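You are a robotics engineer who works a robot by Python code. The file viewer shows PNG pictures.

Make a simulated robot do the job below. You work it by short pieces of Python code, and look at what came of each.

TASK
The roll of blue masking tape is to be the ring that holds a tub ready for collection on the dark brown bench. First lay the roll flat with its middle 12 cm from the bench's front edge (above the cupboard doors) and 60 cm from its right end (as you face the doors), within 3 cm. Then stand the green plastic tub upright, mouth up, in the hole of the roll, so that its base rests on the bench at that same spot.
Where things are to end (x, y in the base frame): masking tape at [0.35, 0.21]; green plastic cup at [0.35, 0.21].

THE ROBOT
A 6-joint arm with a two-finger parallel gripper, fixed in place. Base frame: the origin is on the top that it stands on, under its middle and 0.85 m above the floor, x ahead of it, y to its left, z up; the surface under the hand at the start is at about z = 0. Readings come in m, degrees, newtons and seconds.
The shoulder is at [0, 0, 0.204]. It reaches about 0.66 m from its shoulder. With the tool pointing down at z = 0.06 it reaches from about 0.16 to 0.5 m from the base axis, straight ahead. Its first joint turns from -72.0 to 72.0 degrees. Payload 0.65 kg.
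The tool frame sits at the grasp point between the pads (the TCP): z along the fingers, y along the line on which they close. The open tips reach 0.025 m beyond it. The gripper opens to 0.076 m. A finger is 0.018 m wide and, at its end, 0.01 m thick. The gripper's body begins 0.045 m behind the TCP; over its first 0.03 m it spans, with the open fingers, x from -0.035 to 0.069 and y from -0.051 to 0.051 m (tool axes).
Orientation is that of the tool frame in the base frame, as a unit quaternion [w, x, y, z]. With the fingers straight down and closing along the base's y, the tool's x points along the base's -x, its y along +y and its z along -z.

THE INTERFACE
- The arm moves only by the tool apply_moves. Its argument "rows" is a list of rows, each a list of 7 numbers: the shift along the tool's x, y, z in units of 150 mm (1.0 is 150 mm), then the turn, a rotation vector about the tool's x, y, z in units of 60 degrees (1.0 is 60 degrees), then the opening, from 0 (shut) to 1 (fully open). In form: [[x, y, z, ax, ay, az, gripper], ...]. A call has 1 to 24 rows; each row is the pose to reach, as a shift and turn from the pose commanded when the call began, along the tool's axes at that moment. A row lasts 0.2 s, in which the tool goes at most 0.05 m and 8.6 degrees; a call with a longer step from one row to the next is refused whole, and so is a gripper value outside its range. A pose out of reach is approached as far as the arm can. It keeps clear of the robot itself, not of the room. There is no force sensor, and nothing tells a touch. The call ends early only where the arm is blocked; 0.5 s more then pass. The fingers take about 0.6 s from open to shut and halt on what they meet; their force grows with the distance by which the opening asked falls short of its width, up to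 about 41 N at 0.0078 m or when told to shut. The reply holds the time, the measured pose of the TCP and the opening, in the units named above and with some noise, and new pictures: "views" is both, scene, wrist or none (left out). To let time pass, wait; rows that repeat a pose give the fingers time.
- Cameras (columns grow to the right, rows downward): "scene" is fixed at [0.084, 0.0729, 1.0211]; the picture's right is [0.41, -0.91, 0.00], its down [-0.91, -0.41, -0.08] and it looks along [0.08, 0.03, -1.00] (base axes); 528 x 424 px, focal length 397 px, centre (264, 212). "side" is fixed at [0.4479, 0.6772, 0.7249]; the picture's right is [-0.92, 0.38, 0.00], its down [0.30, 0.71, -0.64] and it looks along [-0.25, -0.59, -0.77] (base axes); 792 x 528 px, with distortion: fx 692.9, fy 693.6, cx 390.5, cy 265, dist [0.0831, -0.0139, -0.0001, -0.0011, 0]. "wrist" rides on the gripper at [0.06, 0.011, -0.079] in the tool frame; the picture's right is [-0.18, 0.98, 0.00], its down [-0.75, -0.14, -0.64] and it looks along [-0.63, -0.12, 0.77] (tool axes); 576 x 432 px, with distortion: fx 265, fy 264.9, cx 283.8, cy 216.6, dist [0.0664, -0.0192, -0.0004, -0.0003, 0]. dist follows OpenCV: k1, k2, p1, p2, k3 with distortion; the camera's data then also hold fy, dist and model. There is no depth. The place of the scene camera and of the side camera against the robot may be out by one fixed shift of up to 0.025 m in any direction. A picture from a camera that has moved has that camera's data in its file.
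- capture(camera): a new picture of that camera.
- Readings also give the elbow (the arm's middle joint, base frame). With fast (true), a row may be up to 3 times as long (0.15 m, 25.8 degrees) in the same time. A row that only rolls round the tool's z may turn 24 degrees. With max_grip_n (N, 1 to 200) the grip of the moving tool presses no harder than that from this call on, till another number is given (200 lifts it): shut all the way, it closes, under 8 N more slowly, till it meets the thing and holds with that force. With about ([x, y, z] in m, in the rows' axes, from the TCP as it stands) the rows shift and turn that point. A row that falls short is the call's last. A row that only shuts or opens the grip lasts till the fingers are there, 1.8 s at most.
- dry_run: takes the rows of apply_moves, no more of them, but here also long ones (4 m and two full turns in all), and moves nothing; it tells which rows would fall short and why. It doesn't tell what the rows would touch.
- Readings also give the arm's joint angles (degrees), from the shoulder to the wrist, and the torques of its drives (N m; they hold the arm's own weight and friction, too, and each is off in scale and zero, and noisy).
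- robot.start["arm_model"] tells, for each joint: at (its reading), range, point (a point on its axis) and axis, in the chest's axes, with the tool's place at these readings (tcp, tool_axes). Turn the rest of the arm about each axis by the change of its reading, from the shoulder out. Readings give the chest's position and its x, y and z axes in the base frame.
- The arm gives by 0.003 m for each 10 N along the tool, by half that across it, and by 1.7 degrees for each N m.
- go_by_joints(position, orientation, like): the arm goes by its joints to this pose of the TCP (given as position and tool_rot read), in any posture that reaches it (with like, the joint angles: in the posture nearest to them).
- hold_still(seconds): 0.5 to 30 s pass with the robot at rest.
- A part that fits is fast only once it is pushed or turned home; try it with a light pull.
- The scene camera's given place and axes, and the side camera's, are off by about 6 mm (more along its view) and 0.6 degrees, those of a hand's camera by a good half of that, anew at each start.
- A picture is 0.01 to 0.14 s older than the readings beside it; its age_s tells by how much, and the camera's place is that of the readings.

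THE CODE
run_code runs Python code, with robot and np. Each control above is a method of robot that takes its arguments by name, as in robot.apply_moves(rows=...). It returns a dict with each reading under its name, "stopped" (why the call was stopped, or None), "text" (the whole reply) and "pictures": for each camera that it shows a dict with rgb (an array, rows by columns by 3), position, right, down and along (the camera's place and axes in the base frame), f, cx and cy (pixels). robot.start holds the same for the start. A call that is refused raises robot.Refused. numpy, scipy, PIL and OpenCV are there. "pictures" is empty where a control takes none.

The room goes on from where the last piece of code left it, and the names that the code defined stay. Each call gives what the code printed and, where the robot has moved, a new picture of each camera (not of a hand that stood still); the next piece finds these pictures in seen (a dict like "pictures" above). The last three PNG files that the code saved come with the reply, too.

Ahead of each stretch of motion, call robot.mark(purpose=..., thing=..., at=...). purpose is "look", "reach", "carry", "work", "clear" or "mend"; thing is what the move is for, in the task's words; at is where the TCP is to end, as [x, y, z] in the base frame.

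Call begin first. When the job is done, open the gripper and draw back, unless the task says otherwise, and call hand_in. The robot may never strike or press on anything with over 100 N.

Request:
begin()

```text
The code runs in /workdir/runs/start0.
time: 0.0
position: [0.2526, 0.0292, 0.2431]
tool_rot: [0.001, 0.0, 1.0, 0.0]
opening: 0.0762
joint angles: [-6.6, -13.2, 0.0, 87.0, 0.0, 89.9, 6.6]
joint torques: [-0.11, -2.61, -0.16, -3.05, 0.08, 0.03, 0.08]
elbow: [-0.0443, -0.0059, 0.3995]
chest position: [0.0011, 0.0004, 0.2038]
chest axes: [[1.0, -0.0004, 0.0], [0.0004, 1.0, 0.0], [0.0, 0.0, 1.0]]
at 0 s; pictures: scene, wrist, side
```

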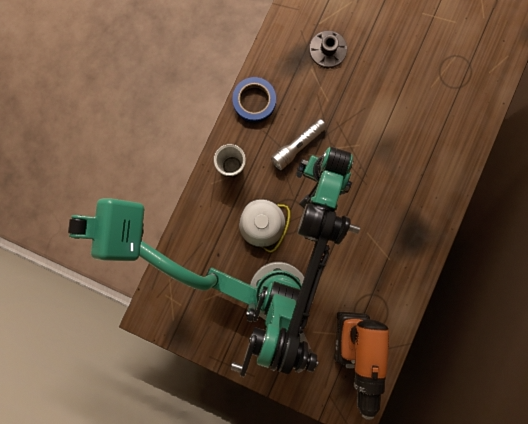

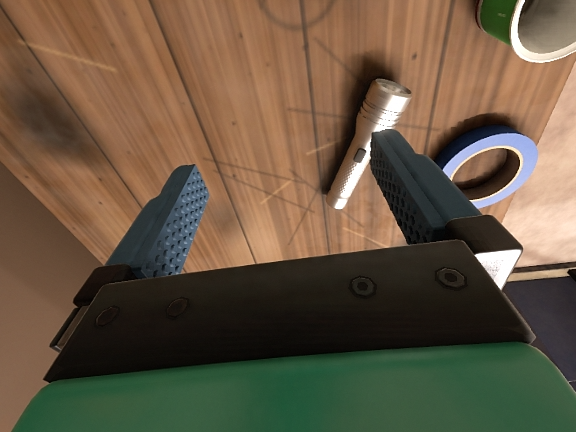

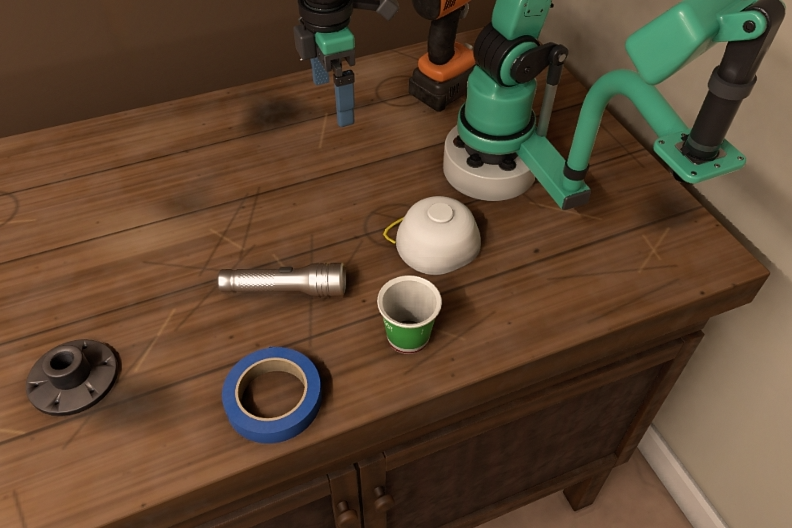

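```python
from PIL import Image
import cv2, json
S=robot.start
print({k:v for k,v in S.items() if k not in('pictures',)})
for k,p in S['pictures'].items():
    print(k,{a:b for a,b in p.items() if a!='rgb'})
P0=S['pictures']
def crop(img,box,s,name):
    Image.fromarray(img).crop(box).resize(((box[2]-box[0])*s,(box[3]-box[1])*s),Image.BICUBIC).save(name)
crop(P0['scene']['rgb'],(190,20,370,200),6,'a.png')
crop(P0['side']['rgb'],(200,230,480,460),4,'b.png')
crop(P0['wrist']['rgb'],(300,0,576,230),4,'c.png')
```

```text
{'stopped': None, 'text': 'time: 0.0\nposition: [0.2526, 0.0292, 0.2431]\ntool_rot: [0.001, 0.0, 1.0, 0.0]\nopening: 0.0762\njoint angles: [-6.6, -13.2, 0.0, 87.0, 0.0, 89.9, 6.6]\njoint torques: [-0.11, -2.61, -0.16, -3.05, 0.08, 0.03, 0.08]\nelbow: [-0.0443, -0.0059, 0.3995]\nchest position: [0.0011, 0.0004, 0.2038]\nchest axes: [[1.0, -0.0004, 0.0], [0.0004, 1.0, 0.0], [0.0, 0.0, 1.0]]', 'time': 0.0, 'position': [0.2526, 0.0292, 0.2431], 'tool_rot': [0.001, 0.0, 1.0, 0.0], 'opening': 0.0762, 'joint angles': [-6.6, -13.2, 0.0, 87.0, 0.0, 89.9, 6.6], 'joint torques': [-0.11, -2.61, -0.16, -3.05, 0.08, 0.03, 0.08], 'elbow': [-0.0443, -0.0059, 0.3995], 'chest position': [0.0011, 0.0004, 0.2038], 'chest axes': [[1.0, -0.0004, 0.0], [0.0004, 1.0, 0.0], [0.0, 0.0, 1.0]], 'arm_model': {'at': [-6.64, -13.17, 0.0, 87.02, 0.02, 89.93, 6.65], 'range': [[-69.0, 69.0], [-52.0, 84.0], [0.0, 0.0], [28.0, 167.0], [-164.0, 164.0], [-115.0, 115.0], [-172.0, 172.0]], 'point': [[0.0, 0.0, -0.104], [0.0, 0.0, 0.0], [-0.0136, -0.0016, 0.0584], [-0.0453, -0.0053, 0.1947], [0.1531, 0.0178, 0.2051], [0.2525, 0.0294, 0.2051], [0.2525, 0.0294, 0.1461]], 'axis': [[0.0, 0.0, -1.0], [0.0, 0.0, 0.0], [0.0, 0.0, 0.0], [0.0, 0.0, 0.0], [0.9933, 0.1156, 0.0], [-0.1156, 0.9933, 0.0003], [0.0012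, 0.0005, -1.0]], 'slides': [False, False, False, False, False, False, False], 'tcp': [0.2526, 0.0295, 0.0391], 'tool_axes': [[-1.0, 0.0001, -0.0012], [0.0002, 1.0, 0.0005], [0.0012, 0.0005, -1.0]]}}
scene {'position': array([0.084 , 0.0729, 1.0211]), 'right': array([ 0.412 , -0.9112,  0.    ]), 'down': array([-0.9079, -0.4105, -0.0844]), 'along': array([ 0.0769,  0.0348, -0.9964]), 'f': 396.9, 'cx': 264.0, 'cy': 212.0, 'age_s': 0.029}
wrist {'position': array([0.1929, 0.04  , 0.3217]), 'right': array([ 1.851e-01,  9.827e-01, -4.000e-04]), 'down': array([ 0.7521, -0.1415,  0.6437]), 'along': array([ 0.6325, -0.1195, -0.7652]), 'f': 265.0, 'cx': 283.8, 'cy': 216.6, 'fy': 264.9, 'dist': array([ 0.0664, -0.0192, -0.0004, -0.0003,  0.    ]), 'model': 'radial', 'age_s': 0.034}
side {'position': array([0.4479, 0.6772, 0.7249]), 'right': array([-0.9231,  0.3846,  0.    ]), 'down': array([ 0.2955,  0.7093, -0.6399]), 'along': array([-0.2461, -0.5907, -0.7684]), 'f': 692.9, 'cx': 390.5, 'cy': 265.0, 'fy': 693.6, 'dist': array([ 0.0831, -0.0139, -0.0001, -0.0011,  0.    ]), 'model': 'radial', 'age_s': 0.049}
at 0 s; pictures: a.png, b.png, c.png
```

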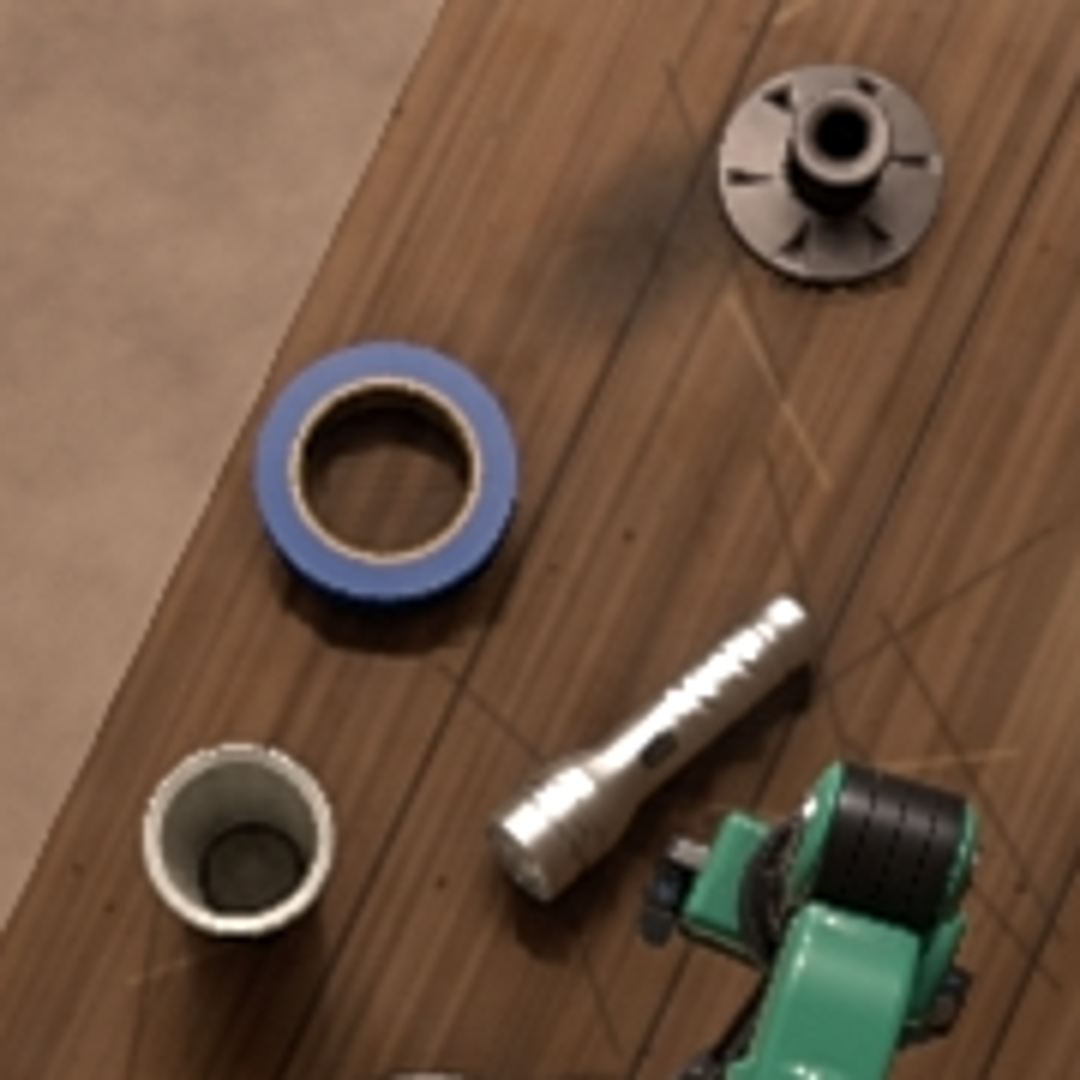

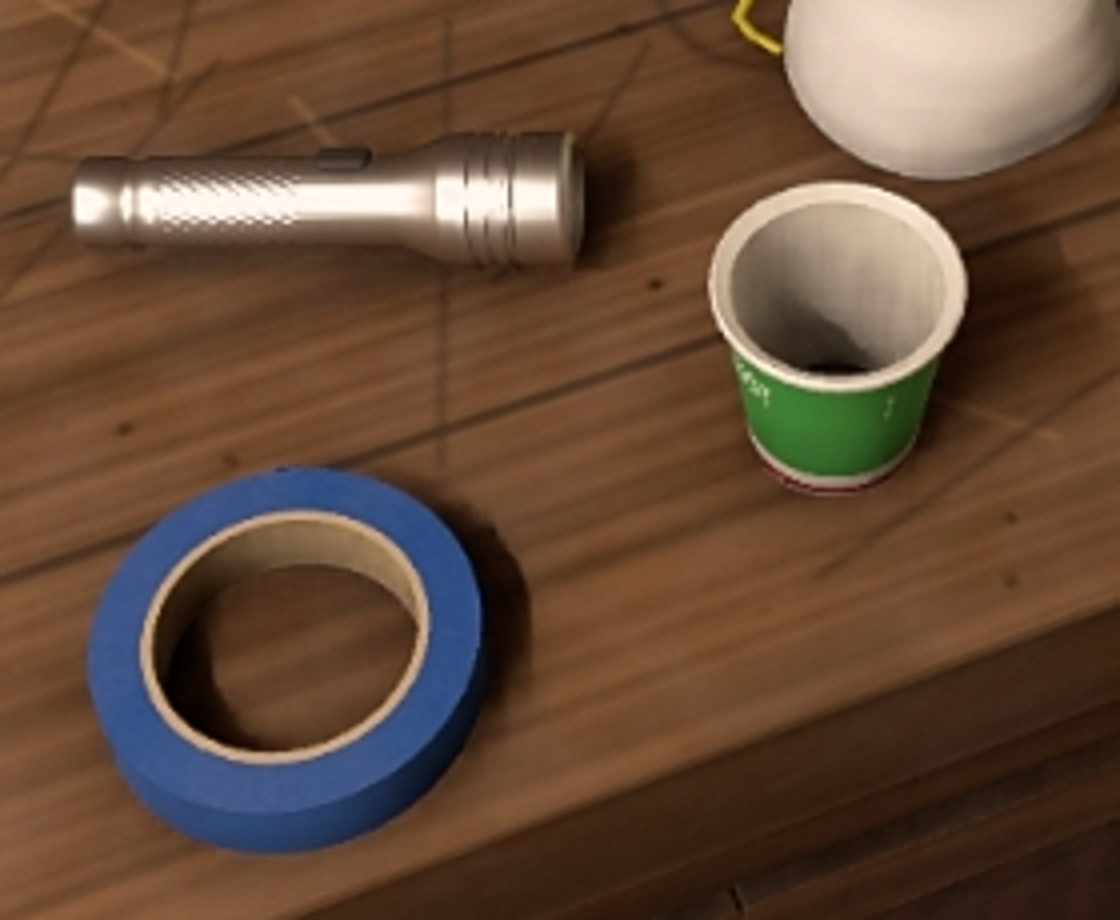

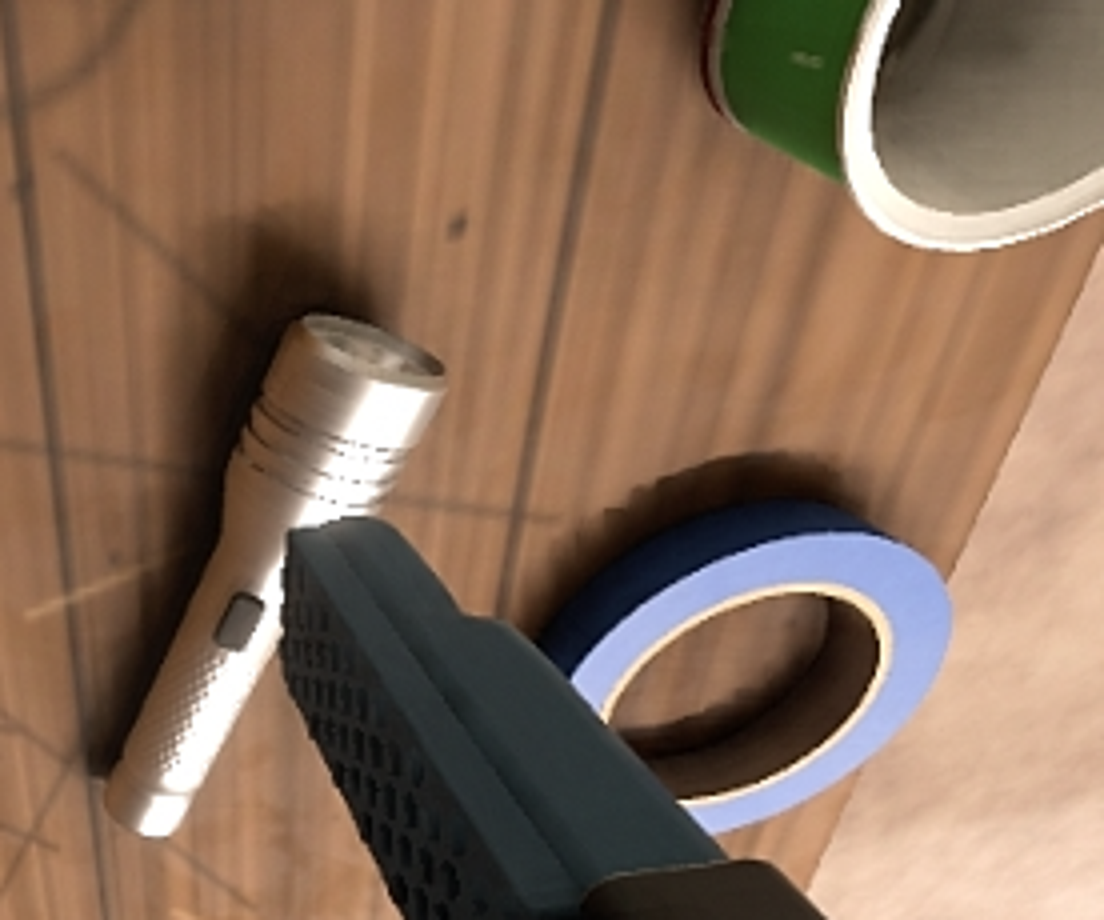

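```python
from scipy.optimize import least_squares
from scipy.spatial.transform import Rotation as Rot
def KD(p):
    K=np.array([[p['f'],0,p['cx']],[0,p.get('fy',p['f']),p['cy']],[0,0,1.]])
    D=np.array(p.get('dist',np.zeros(5)),float)
    return K,D
def RM(p):
    R=np.array([p['right'],p['down'],p['along']],float)
    u,_,vt=np.linalg.svd(R); return u@vt
def proj(p,X):
    X=np.atleast_2d(np.array(X,float)); K,D=KD(p); R=RM(p)
    Xc=(X-p['position'])@R.T
    uv,_=cv2.projectPoints(Xc,np.zeros(3),np.zeros(3),K,D)
    return uv.reshape(-1,2)
def ray(p,uv):
    uv=np.atleast_2d(np.array(uv,float)); K,D=KD(p)
    n=cv2.undistortPoints(uv.reshape(-1,1,2),K,D).reshape(-1,2)
    d=np.c_[n,np.ones(len(n))]@RM(p)
    return d/np.linalg.norm(d,axis=1)[:,None]
def onz(p,uv,z=0):
    d=ray(p,uv); t=(z-p['position'][2])/d[:,2]
    return p['position']+d*t[:,None]
def tri(obs):
    A=np.zeros((3,3));b=np.zeros(3)
    for p,uv in obs:
        d=ray(p,uv)[0];M=np.eye(3)-np.outer(d,d);A+=M;b+=M@p['position']
    X=np.linalg.solve(A,b)
    return X,[np.round(proj(p,X)[0]-uv,1) for p,uv in obs]
np.set_printoptions(precision=4,suppress=True)
sc,sd,wr=P0['scene'],P0['side'],P0['wrist']
def a2(x,y): return (190+(x+.5)/6-.5,20+(y+.5)/6-.5)
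def b2(x,y): return (200+(x+.5)/4-.5,230+(y+.5)/4-.5)
def c2(x,y): return (300+(x+.5)/4-.5,0+(y+.5)/4-.5)
# knots
print('knot1',tri([(sc,a2(440,882)),(sd,b2(656,285))]), onz(wr,c2(457,228)), onz(sc,a2(440,882)),onz(sd,b2(656,285)))
print('knot2',tri([(sc,a2(628,535)),(sd,b2(125,428))]))
print('knot3',tri([(sc,a2(110,908)),(sd,b2(1010,517))]))
print('tape',tri([(sc,a2(386,469)),(sd,b2(285,637))]))
print('cup',tri([(sc,a2(238,838)),(sd,b2(838,286))]))
print('edge sc',onz(sc,[a2(443,0),a2(0,930),(120,326),(312,418)]))
print('edge sd',onz(sd,[(769,272),b2(1120,595),b2(310,920),(575,78)]))
print('edge wr',onz(wr,[c2(1104,240),c2(810,890)]))
```

```text
knot1 (array([ 0.2706,  0.1603, -0.0033]), [array([ 0., -0.]), array([0.1, 0. ])]) [[0.2719 0.1614 0.    ]] [[0.2699 0.1601 0.    ]] [[0.2715 0.1626 0.    ]]
knot2 (array([ 0.4448,  0.1489, -0.0017]), [array([-0.2,  0.2]), array([-0.7, -0.1])])
knot3 (array([ 0.2017,  0.2858, -0.0024]), [array([ 0.4, -0.2]), array([0.9, 0.1])])
tape (array([0.4203, 0.2541, 0.0221]), [array([-0.2,  0.1]), array([-0.5, -0.1])])
cup (array([0.2398, 0.2355, 0.0729]), [array([ 0.1, -0.1]), array([0.3, 0. ])])
edge sc [[ 0.6359  0.3242  0.    ]
 [ 0.1721  0.3253  0.    ]
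 [-0.2495  0.3205  0.    ]
 [-0.2542 -0.2103  0.    ]]
edge sd [[-0.2418  0.3236  0.    ]
 [ 0.1851  0.3235  0.    ]
 [ 0.437   0.3281  0.    ]
 [-0.2412 -0.1456  0.    ]]
edge wr [[0.3082 0.3214 0.    ]
 [0.533  0.3225 0.    ]]
at 0 s; pictures: none, as the robot has not moved
```

```python
def circ(c,r,n=120):
    t=np.linspace(0,2*np.pi,n,endpoint=False)
    return np.c_[c[0]+r*np.cos(t),c[1]+r*np.sin(t),np.full(n,c[2])]
def fitcirc(obs,x0):
    # obs: list of (cam, pts)
    def res(x):
        o=[]
        for p,pts in obs:
            Q=onz(p,pts,x[2]); 
            dist=np.linalg.norm(Q-p['position'],axis=1)
            o+=list((np.hypot(Q[:,0]-x[0],Q[:,1]-x[1])-x[3])/dist*p['f'])
        return np.array(o)
    r=least_squares(res,x0); return r.x,np.round(r.fun,1)
A=lambda L:[a2(*q) for q in L];B=lambda L:[b2(*q) for q in L];C=lambda L:[c2(*q) for q in L]
print('tape outer top',fitcirc([(sc,A([(254,470),(386,341),(518,468),(292,378),(480,378),(386,597)])),(sd,B([(88,655),(300,467),(482,620),(150,528),(430,512),(270,812),(400,768),(150,775)])),(wr,C([(952,620),(840,532),(700,572),(600,655),(880,745),(740,825)]))],[.42,.254,.024,.055]))
print('tape inner top',fitcirc([(sc,A([(300,470),(386,386),(472,470),(386,553)])),(sd,B([(153,650),(300,519),(418,625),(270,753)])),(wr,C([(880,650),(800,591),(680,635),(700,800),(820,738)]))],[.42,.254,.024,.038]))
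print('cup rim outer',fitcirc([(sc,A([(143,838),(238,744),(335,838),(238,935)])),(sd,B([(709,285),(838,181),(968,288),(838,391)])),(wr,C([(843,140),(960,250),(880,215),(1100,212),(872,10)]))],[.24,.235,.073,.037]))
print('cup rim inner',fitcirc([(sd,B([(731,285),(838,201),(947,288),(838,375)])),(wr,C([(875,130),(965,214),(1100,178),(898,10)]))],[.24,.235,.073,.03]))
for z in (0,-0.003):
  print('cup base',onz(sd,B([(830,497),(765,470),(900,465)]),z), onz(wr,C([(700,50),(715,105)]),z))
  print('tape base',onz(sd,B([(270,853),(400,810),(170,828)]),z), onz(wr,C([(790,500),(650,550)]),z))
print('torch',tri([(sc,a2(522,862)),(sd,b2(578,200)),(wr,c2(372,345))]), tri([(sc,a2(795,612)),(sd,b2(75,200))]))
```

```text
tape outer top (array([0.4192, 0.2545, 0.0247, 0.0552]), array([ 0.1,  0.7,  1.1,  0.5,  1.2,  0.4,  0.2,  0.3,  0.3,  0.4, -0.4,
        0.1,  0.5, -0.6, -0.2,  0.5, -0.1, -1.8, -1. , -1. ]))
tape inner top (array([0.4193, 0.2539, 0.0236, 0.0374]), array([-0.4,  0.1,  0.1, -0.4, -0.1,  0.2,  0.1,  0.2,  0.6,  0.4, -0.6,
        0.6, -1.2]))
cup rim outer (array([0.24  , 0.2362, 0.0759, 0.0381]), array([-0.2, -0.4,  0.6,  1.2,  0.1, -0.1, -0.6,  0.2,  0.1, -0.1, -0.9,
        0.6,  0.1]))
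cup rim inner (array([0.2405, 0.236 , 0.0742, 0.032 ]), array([-0.6, -0.3, -0.1, -0.2,  0.1, -0.1,  0.7,  0.4]))
cup base [[0.2515 0.2589 0.    ]
 [0.2661 0.2421 0.    ]
 [0.2268 0.2565 0.    ]] [[0.2464 0.2114 0.    ]
 [0.2582 0.2178 0.    ]]
tape base [[0.4417 0.305  0.    ]
 [0.4045 0.3068 0.    ]
 [0.4653 0.2868 0.    ]] [[0.365  0.2665 0.    ]
 [0.3733 0.2306 0.    ]]
cup base [[ 0.2506  0.2571 -0.003 ]
 [ 0.2654  0.2403 -0.003 ]
 [ 0.2259  0.2548 -0.003 ]] [[ 0.2469  0.213  -0.003 ]
 [ 0.2588  0.2194 -0.003 ]]
tape base [[ 0.4416  0.3034 -0.003 ]
 [ 0.4044  0.3052 -0.003 ]
 [ 0.4653  0.2852 -0.003 ]] [[ 0.3666  0.2686 -0.003 ]
 [ 0.375   0.2324 -0.003 ]]
torch (array([0.2882, 0.1335, 0.0206]), [array([-1.3, -0.5]), array([-1.1, -0.9]), array([-2.5, -0.5])]) (array([0.4376, 0.0679, 0.0152]), [array([-0.2,  0.2]), array([-0.5, -0.1])])
at 0 s; pictures: none, as the robot has not moved
```

```python
from scipy.spatial.transform import Slerp
R0=Rot.from_quat([0,1,0,0])
def ori(yaw,tilt=0):
    # tilt>0: fingers lean towards the tool's +y
    return Rot.from_euler('z',yaw,degrees=True)*R0*Rot.from_euler('x',-tilt,degrees=True)
def q2R(q): return Rot.from_quat([q[1],q[2],q[3],q[0]])
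cmd={'p':np.array([0.2526,0.0293,0.2431]),'R':R0,'g':0.076}
def torows(poses):
    rows=[]
    for p,R,g in poses:
        s=cmd['R'].inv().apply(np.array(p)-cmd['p'])/0.15
        a=np.degrees((cmd['R'].inv()*R).as_rotvec())/60
        rows.append([float(v) for v in (*s,*a,min(1,max(0,g/0.076)))])
    return rows
def bez(ctrl,m=400):
    from math import comb
    ctrl=np.array(ctrl,float);n=len(ctrl)-1;t=np.linspace(0,1,m)[:,None]
    return sum(comb(n,i)*t**i*(1-t)**(n-i)*ctrl[i] for i in range(n+1))
def path(ctrl,R1,g1,n,rwin=(0,1),gwin=(0,1),start=None):
    st=start or (cmd['p'],cmd['R'],cmd['g'])
    Pp=bez([st[0]]+list(ctrl)); L=np.r_[0,np.cumsum(np.linalg.norm(np.diff(Pp,axis=0),axis=1))]
    sl=Slerp([0,1],Rot.concatenate([st[1],R1])); out=[]
    for i in range(1,n+1):
        u=i/n; s=0.25*u+0.75*(u*u*(3-2*u))
        p=np.array([np.interp(s*L[-1],L,Pp[:,k]) for k in range(3)])
        w=lambda win: float(np.clip((s-win[0])/(win[1]-win[0]),0,1))
        out.append((p,sl(w(rwin)),st[2]+(g1-st[2])*w(gwin)))
    return out
def steps(poses):
    Pp=np.array([cmd['p']]+[q[0] for q in poses]); Rs=[cmd['R']]+[q[1] for q in poses]
    return np.linalg.norm(np.diff(Pp,axis=0),axis=1).max(), max(np.degrees((a.inv()*b).magnitude()) for a,b in zip(Rs,Rs[1:]))
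def go(poses,**kw):
    r=robot.apply_moves(rows=torows(poses),**kw)
    cmd['p'],cmd['R'],cmd['g']=np.array(poses[-1][0]),poses[-1][1],poses[-1][2]
    print(r['text']); print('stopped',r['stopped'],'err',np.array(r['position'])-cmd['p'],np.degrees((q2R(r['tool_rot'])*cmd['R'].inv()).as_rotvec()))
    return r
YAW=25; ey=ori(YAW).apply([0,1,0])
tape=np.array([0.4193,0.254,0]); cup=np.array([0.240,0.236,0]); goal=np.array([0.351,0.208,0])
gT=tape-0.0463*ey; pT=goal-0.0463*ey
Z=lambda p,z: np.array([p[0],p[1],z])
gC=cup-0.034*ey; pC=goal-0.034*ey
print(gT,pT,gC,pC, ori(YAW,7).apply([0,0,1]),ey)
test=[(Z(gT,.09),ori(YAW),.044),(Z(gT,.029),ori(YAW),.044),(Z(pT,.05),ori(YAW),.044),(Z(pT,.029),ori(YAW),.044),(Z(gC,.13),ori(YAW,7),.044),(Z(gC,.075),ori(YAW,7),.044),(Z(pC,.12),ori(YAW,7),.044),(Z(pC,.075),ori(YAW,7),.044),(Z(pC,.2),ori(YAW,0),.044)]
print(robot.dry_run(rows=torows(test))['text'])
pl=path([Z(gT,0.20)+[-0.03,-0.03,0],Z(gT,0.085)],ori(YAW),0.044,11,rwin=(0,.85),gwin=(.1,.8))
print(steps(pl)); print(robot.dry_run(rows=torows(pl))['text'])
```

```text
[0.4389 0.212  0.    ] [0.3706 0.166  0.    ] [0.2544 0.2052 0.    ] [0.3654 0.1772 0.    ] [-0.0515  0.1105 -0.9925] [-0.4226  0.9063  0.    ]
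every row is in reach
(np.float64(0.03967679837019785), np.float64(3.668184027931234))
every row is in reach
at 0 s; pictures: scene, wrist, side
```

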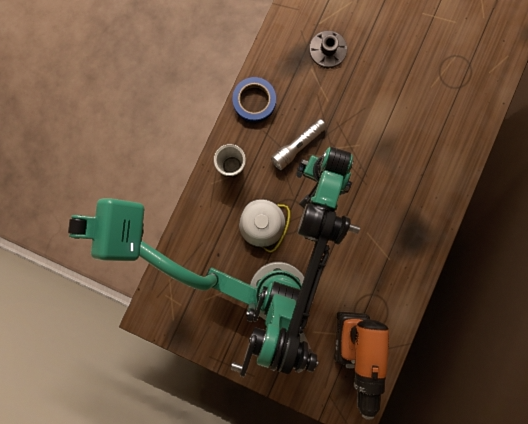

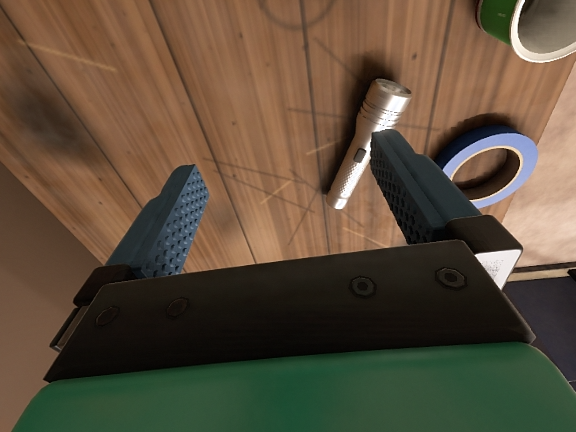

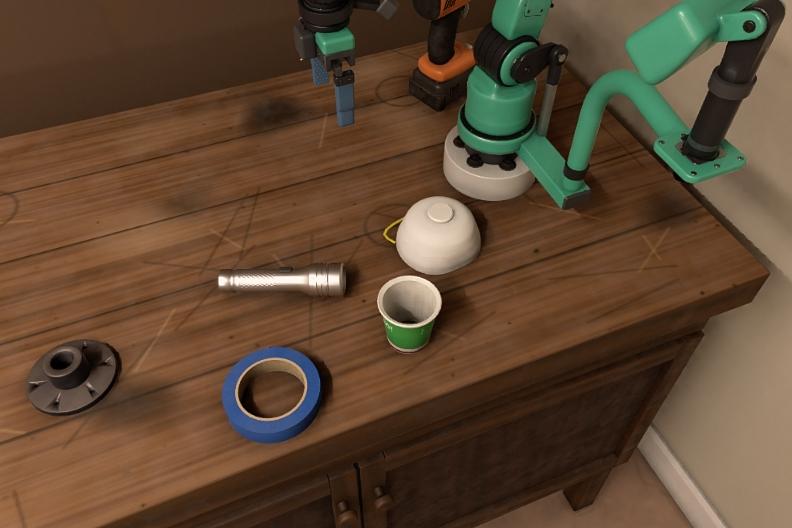

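```python
robot.mark(purpose='reach',thing='roll of blue masking tape',at=[float(v) for v in Z(gT,0.029)])
pl=path([Z(gT,0.17)+[-0.015,-0.015,0],Z(gT,0.075)],ori(YAW),0.044,11,rwin=(0,.85),gwin=(.1,.8))
print(steps(pl))
r=go(pl)
```

```text
(np.float64(0.04014489275950796), np.float64(3.668184027931234))
time: 2.6
position: [0.4387, 0.2125, 0.0766]
tool_rot: [0.001, -0.215, 0.977, -0.001]
opening: 0.0437
joint angles: [-25.9, 71.1, 0.0, 97.6, -0.1, 90.0, 1.1]
joint torques: [0.31, -10.03, -0.25, -2.86, 0.07, -0.06, 0.07]
elbow: [0.1711, 0.0812, 0.268]
joints allow a turn about the tool's z of: [170.0, -170.0]
chest position: [0.0011, 0.0004, 0.2038]
chest axes: [[1.0, 0.0, 0.0], [0.0, 1.0, 0.0], [0.0, 0.0, 1.0]]
stopped None err [-0.0002  0.0005  0.0016] [-0.087  -0.1366 -0.1785]
at 3 s; pictures: scene, wrist, side
```

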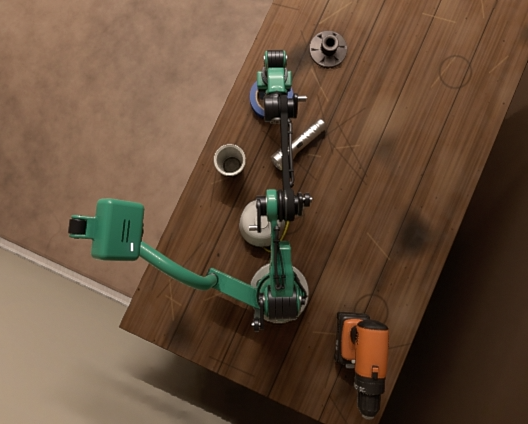

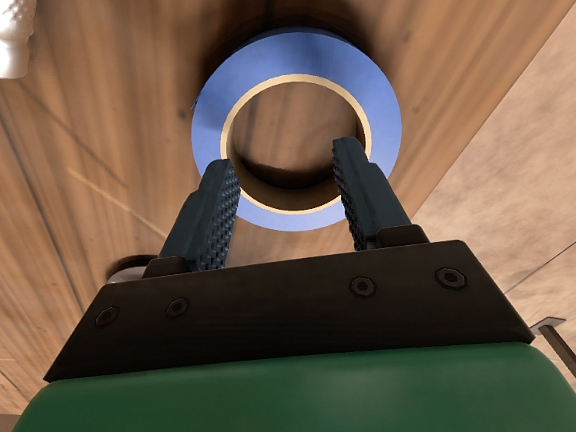

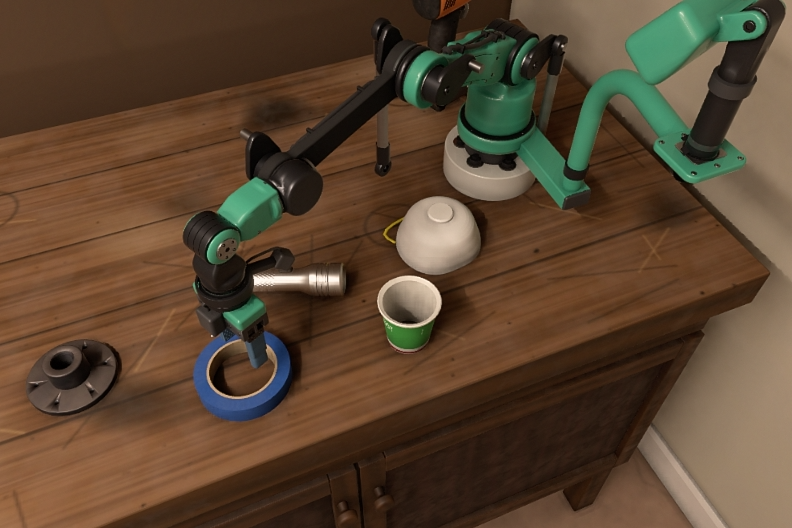

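```python
P1=dict(seen)
c1=robot.capture(camera='side')['pictures']['side']; c2_=robot.capture(camera='wrist')['pictures']['wrist']
print(np.abs(c1['rgb'].astype(int)-P1['side']['rgb']).mean(),np.abs(c2_['rgb'].astype(int)-P1['wrist']['rgb']).mean())
crop(c1['rgb'],(160,230,460,460),4,'b.png')
crop(c2_['rgb'],(150,0,450,280),4,'c.png')
crop(P1['scene']['rgb'],(190,20,370,200),6,'a.png')
print({a:b for a,b in c2_.items() if a!='rgb'})
def bluemask(img):
    h=cv2.cvtColor(img,cv2.COLOR_RGB2HSV)
    return (h[...,0]>100)&(h[...,0]<130)&(h[...,1]>60)&(h[...,2]>50)
for nm,p in (('side0',P0['side']),('side1',P1['side']),('side2',c1),('w1',P1['wrist']),('w2',c2_)):
    m=bluemask(p['rgb']); 
    if nm[0]=='s': m[:300]=0
    ys,xs=np.nonzero(m); print(nm,len(xs),xs.mean(),ys.mean())
```

```text
2.0297880956024894 15.347630797753773
{'position': array([0.3795, 0.1969, 0.1553]), 'right': array([-0.2437,  0.9698, -0.0012]), 'down': array([0.7429, 0.1874, 0.6426]), 'along': array([ 0.6234,  0.1558, -0.7662]), 'f': 265.0, 'cx': 283.8, 'cy': 216.6, 'fy': 264.9, 'dist': array([ 0.0664, -0.0192, -0.0004, -0.0003,  0.    ]), 'model': 'radial', 'age_s': 0.041}
side0 3605 270.7117891816921 398.9153952843273
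side1 3151 240.895271342431 382.456997778483
side2 2393 203.99582114500626 370.75762641036357
w1 13569 291.94465325374017 103.00965435920112
w2 12049 211.99975101668187 130.27969126068552
at 3 s; pictures: b.png, c.png, a.png
```

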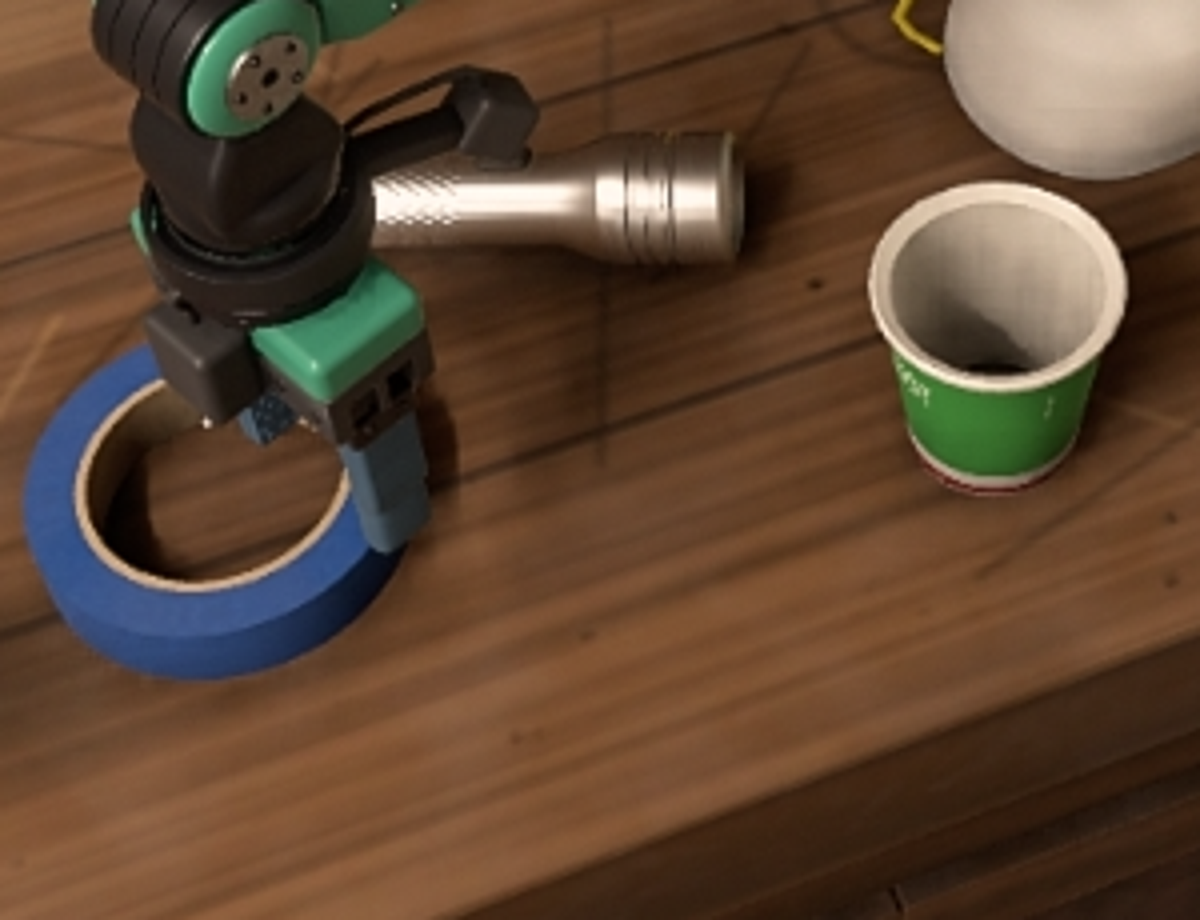

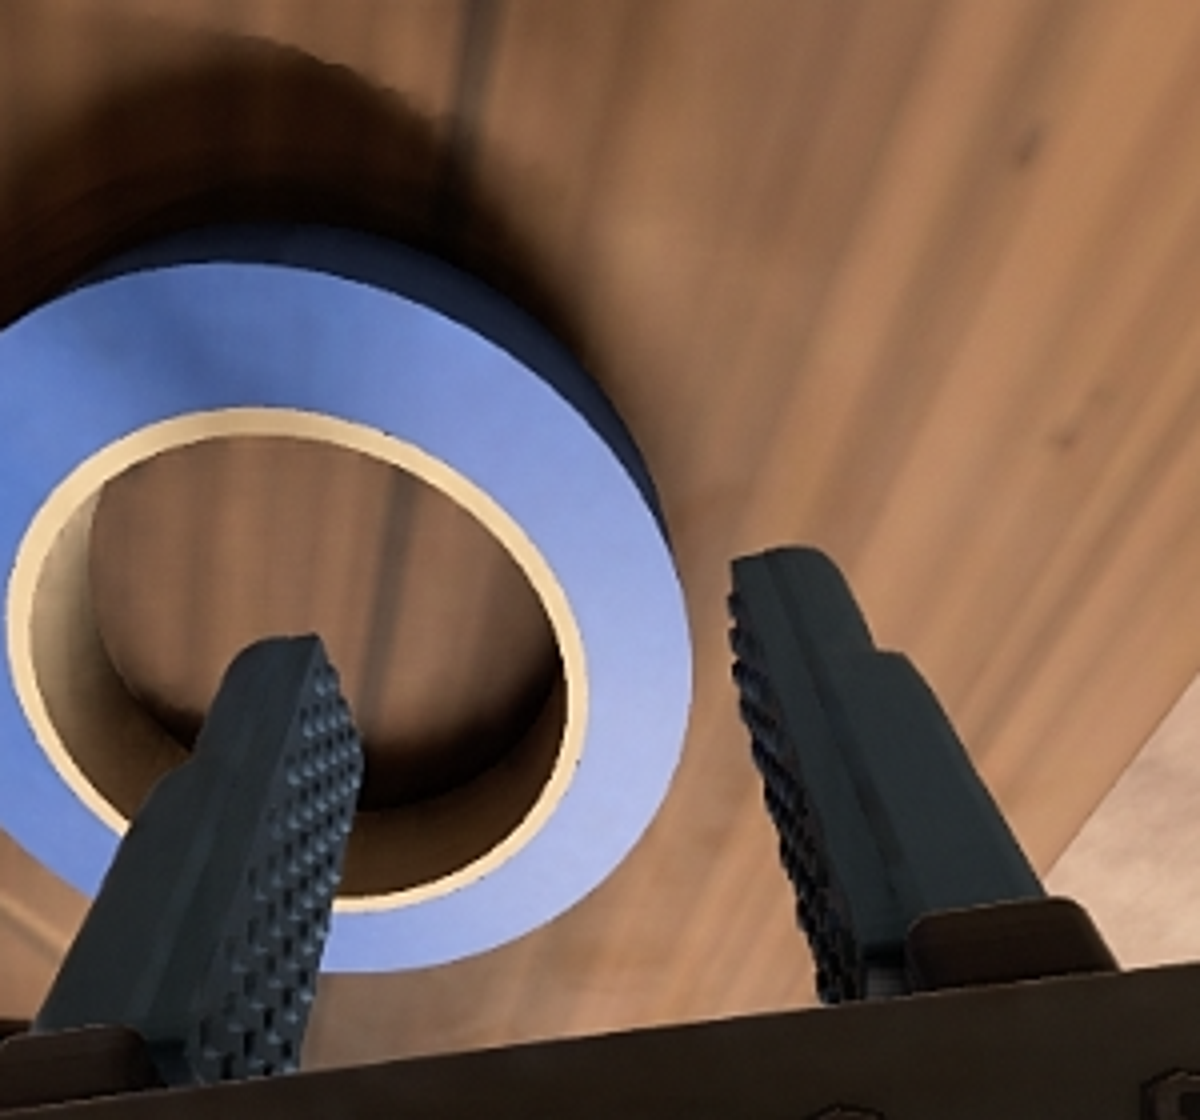

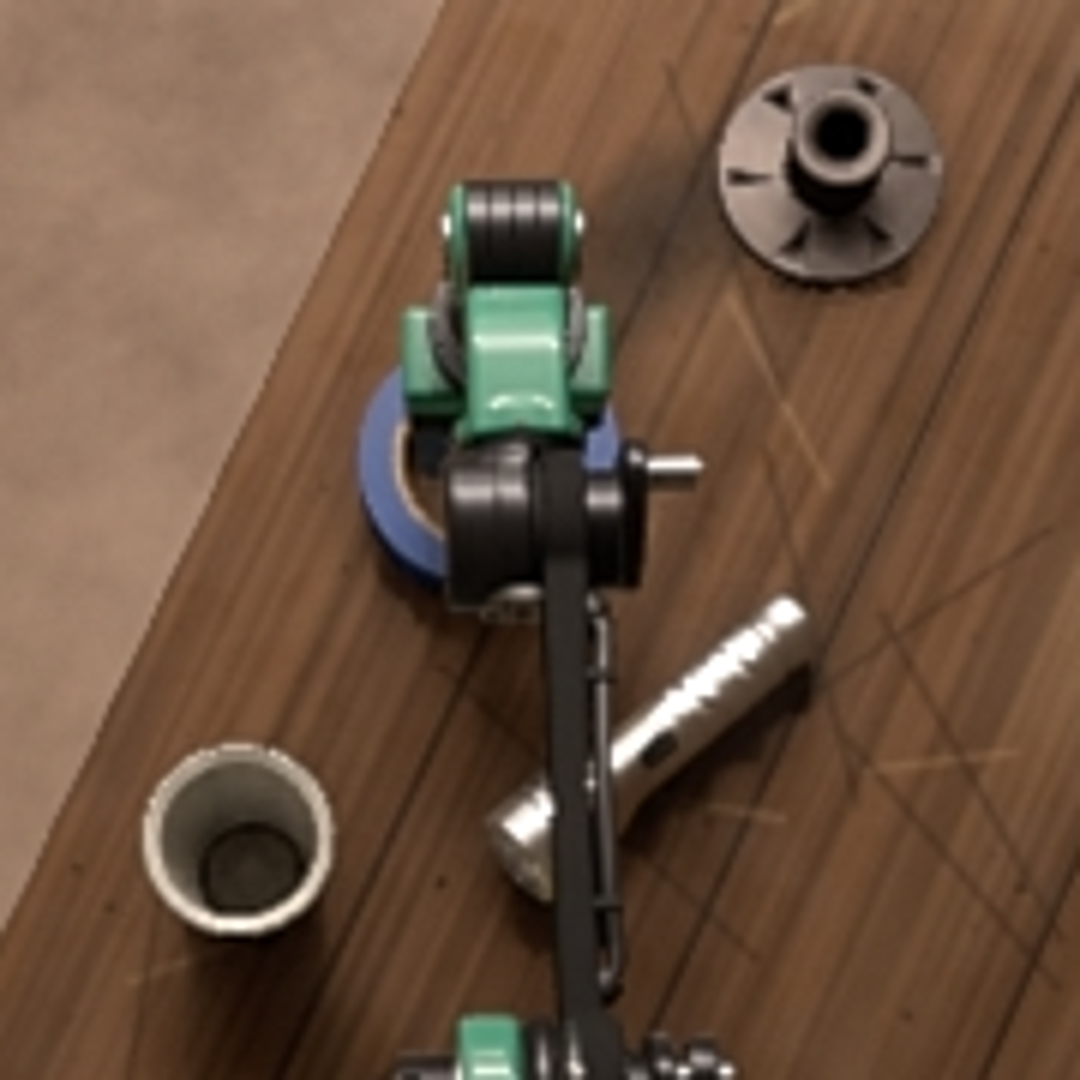

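```python
def stat(p,nm):
    m=bluemask(p['rgb']); 
    if nm[0]=='s': m[:300]=0
    ys,xs=np.nonzero(m); print(nm,len(xs),round(xs.mean(),2),round(ys.mean(),2))
for i in range(3):
    a=robot.capture(camera='side'); b=robot.capture(camera='wrist')
    print(b.get('time')); stat(a['pictures']['side'],'side'); stat(b['pictures']['wrist'],'w')
s2=a['pictures']['side']; w2=b['pictures']['wrist']; sc2=robot.capture(camera='scene')['pictures']['scene']
Image.fromarray(s2['rgb']).save('b.png'); Image.fromarray(w2['rgb']).resize((1152,864),Image.BICUBIC).save('c.png'); crop(sc2['rgb'],(190,20,370,200),6,'a.png')
```

```text
None
side 2389 203.96 370.82
w 12192 212.44 130.02
None
side 2406 204.22 370.7
w 11902 211.54 130.61
None
side 2391 204.06 370.7
w 12375 213.01 129.48
at 3 s; pictures: b.png, c.png, a.png
```

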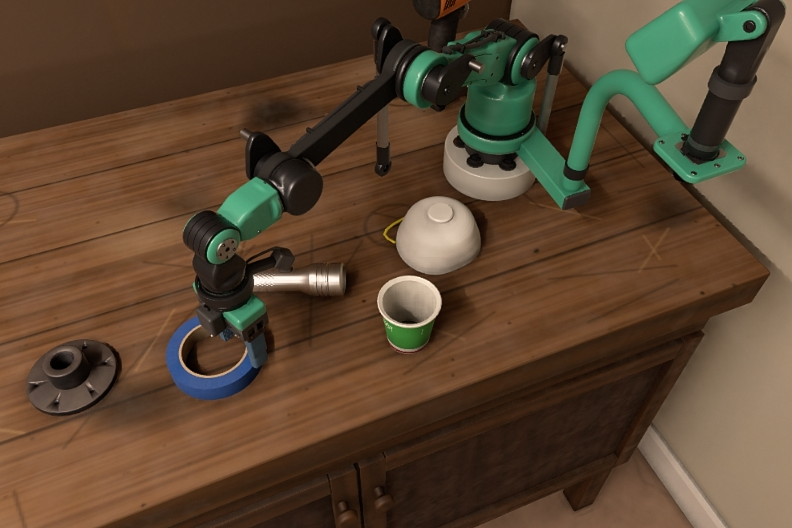

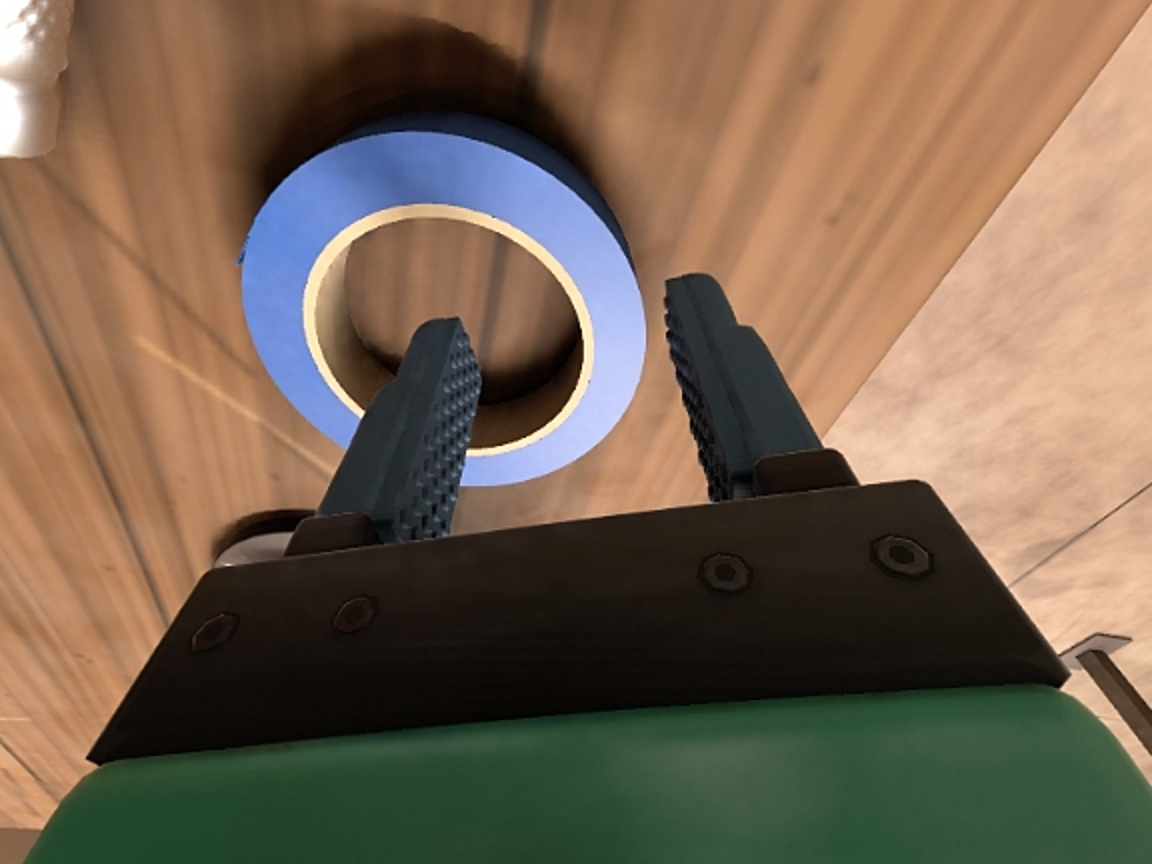

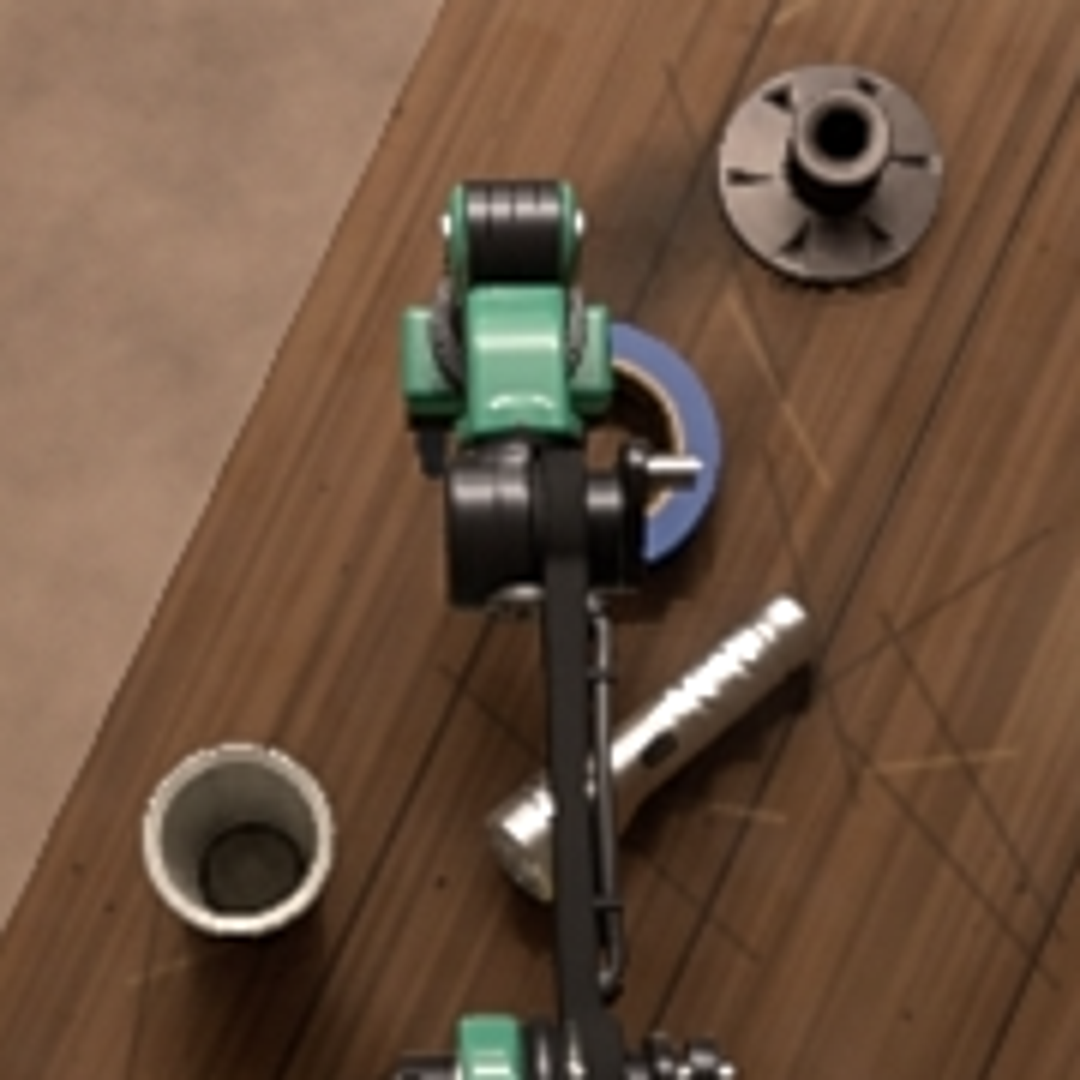

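```python
W=lambda L:[((x+.5)/2-.5,(y+.5)/2-.5) for x,y in L]
Bq=lambda L:[(160+(x+.5)/4-.5,230+(y+.5)/4-.5) for x,y in L]
wo=W([(242,290),(410,131),(646,330),(490,486),(300,166),(560,187),(600,440),(290,395)])
wi=W([(316,315),(425,217),(584,345),(497,449),(530,255),(340,380)])
so=Bq([(25,500),(180,637),(70,395),(300,595),(60,580)]); si=Bq([(88,490),(190,580),(290,543),(130,410)])
print(fitcirc([(w2,wo),(s2,so),(sc2,A([(721,450),(625,323),(690,530)]))],[.46,.18,.024,.055]))
print(fitcirc([(w2,wi),(s2,si)],[.46,.18,.024,.0375]))
def fit2(p,pts,z):
    Q=onz(p,pts,z); r=least_squares(lambda x:np.hypot(Q[:,0]-x[0],Q[:,1]-x[1])-x[2],[*Q[:,:2].mean(0),.04]); return r.x
for z in (.022,.024,.026): print(z,fit2(w2,wo,z),fit2(w2,wi,z),fit2(s2,so,z))
# finger tips as a check on the hand camera
R=q2R(r['tool_rot']);p=np.array(r['position'])
print(proj(w2,[p+R.apply([x,y,.025]) for x in(.009,-.009) for y in(-.022,.022)])*2)
```

```text
(array([0.4636, 0.1836, 0.0274, 0.0534]), array([-2.1,  1. ,  2.5, -0.9, -0.5,  0.3,  0.4, -4.8,  4.5, -1.7,  6.7,
       -6.5,  0.4,  3.4,  1.3,  3.4]))
(array([0.4618, 0.1847, 0.0306, 0.0356]), array([-1.7,  1.4,  1.1, -0.5,  0.6, -4. ,  5.5, -0.5, -5.3,  5.8]))
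0.022 [0.466  0.1845 0.0551] [0.4666 0.1849 0.0376] [0.4672 0.1729 0.0545]
0.024 [0.4647 0.1847 0.0542] [0.4653 0.1851 0.037 ] [0.4671 0.1743 0.0543]
0.026 [0.4634 0.1849 0.0534] [0.464  0.1853 0.0364] [0.467  0.1758 0.0542]
[[463.9227 325.8404]
 [667.5763 290.1664]
 [487.4779 392.4374]
 [672.588  363.1167]]
at 3 s; pictures: none, as the robot has not moved
```

```python
def overlay(p,curves,box,s,name):
    im=np.array(Image.fromarray(p['rgb']).crop(box).resize(((box[2]-box[0])*s,(box[3]-box[1])*s),Image.BICUBIC))
    for X,col in curves:
        for u,v in proj(p,X):
            cv2.circle(im,(int(round((u-box[0]+.5)*s-.5)),int(round((v-box[1]+.5)*s-.5))),1,col,-1)
    Image.fromarray(im).save(name)
def tapec(c,col): return [(circ([c[0],c[1],.024],.055),col),(circ([c[0],c[1],.024],.0375),col)]
cv=tapec((.465,.185),(255,0,0))+tapec((.467,.174),(0,255,0))
tips=np.array([p+R.apply([x,y,.025]) for x in np.linspace(-.009,.009,8) for y in(-.022,.022,.032,-.032)])
cv.append((tips,(255,255,0)))
overlay(s2,cv,(150,290,300,420),7,'b.png'); overlay(w2,cv,(100,20,400,280),4,'c.png'); overlay(sc2,cv,(240,50,330,140),10,'a.png')
print(onz(sc2,a2(589,450),.024))
print('edge',onz(w2,W([(1148,8),(835,425)])))
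print('knots',onz(w2,W([(813,72),(832,218)])),onz(s2,Bq([(588,635),(517,738)])),onz(sc2,A([(345,570),(323,487)])))
```

```text
[[0.4639 0.1773 0.024 ]]
edge [[0.3556 0.3228 0.    ]
 [0.4775 0.3236 0.    ]]
knots [[0.3827 0.2576 0.    ]
 [0.4113 0.2809 0.    ]] [[0.3801 0.2568 0.    ]
 [0.4091 0.2807 0.    ]] [[0.3793 0.2554 0.    ]
 [0.4094 0.2798 0.    ]]
at 3 s; pictures: b.png, c.png, a.png
```

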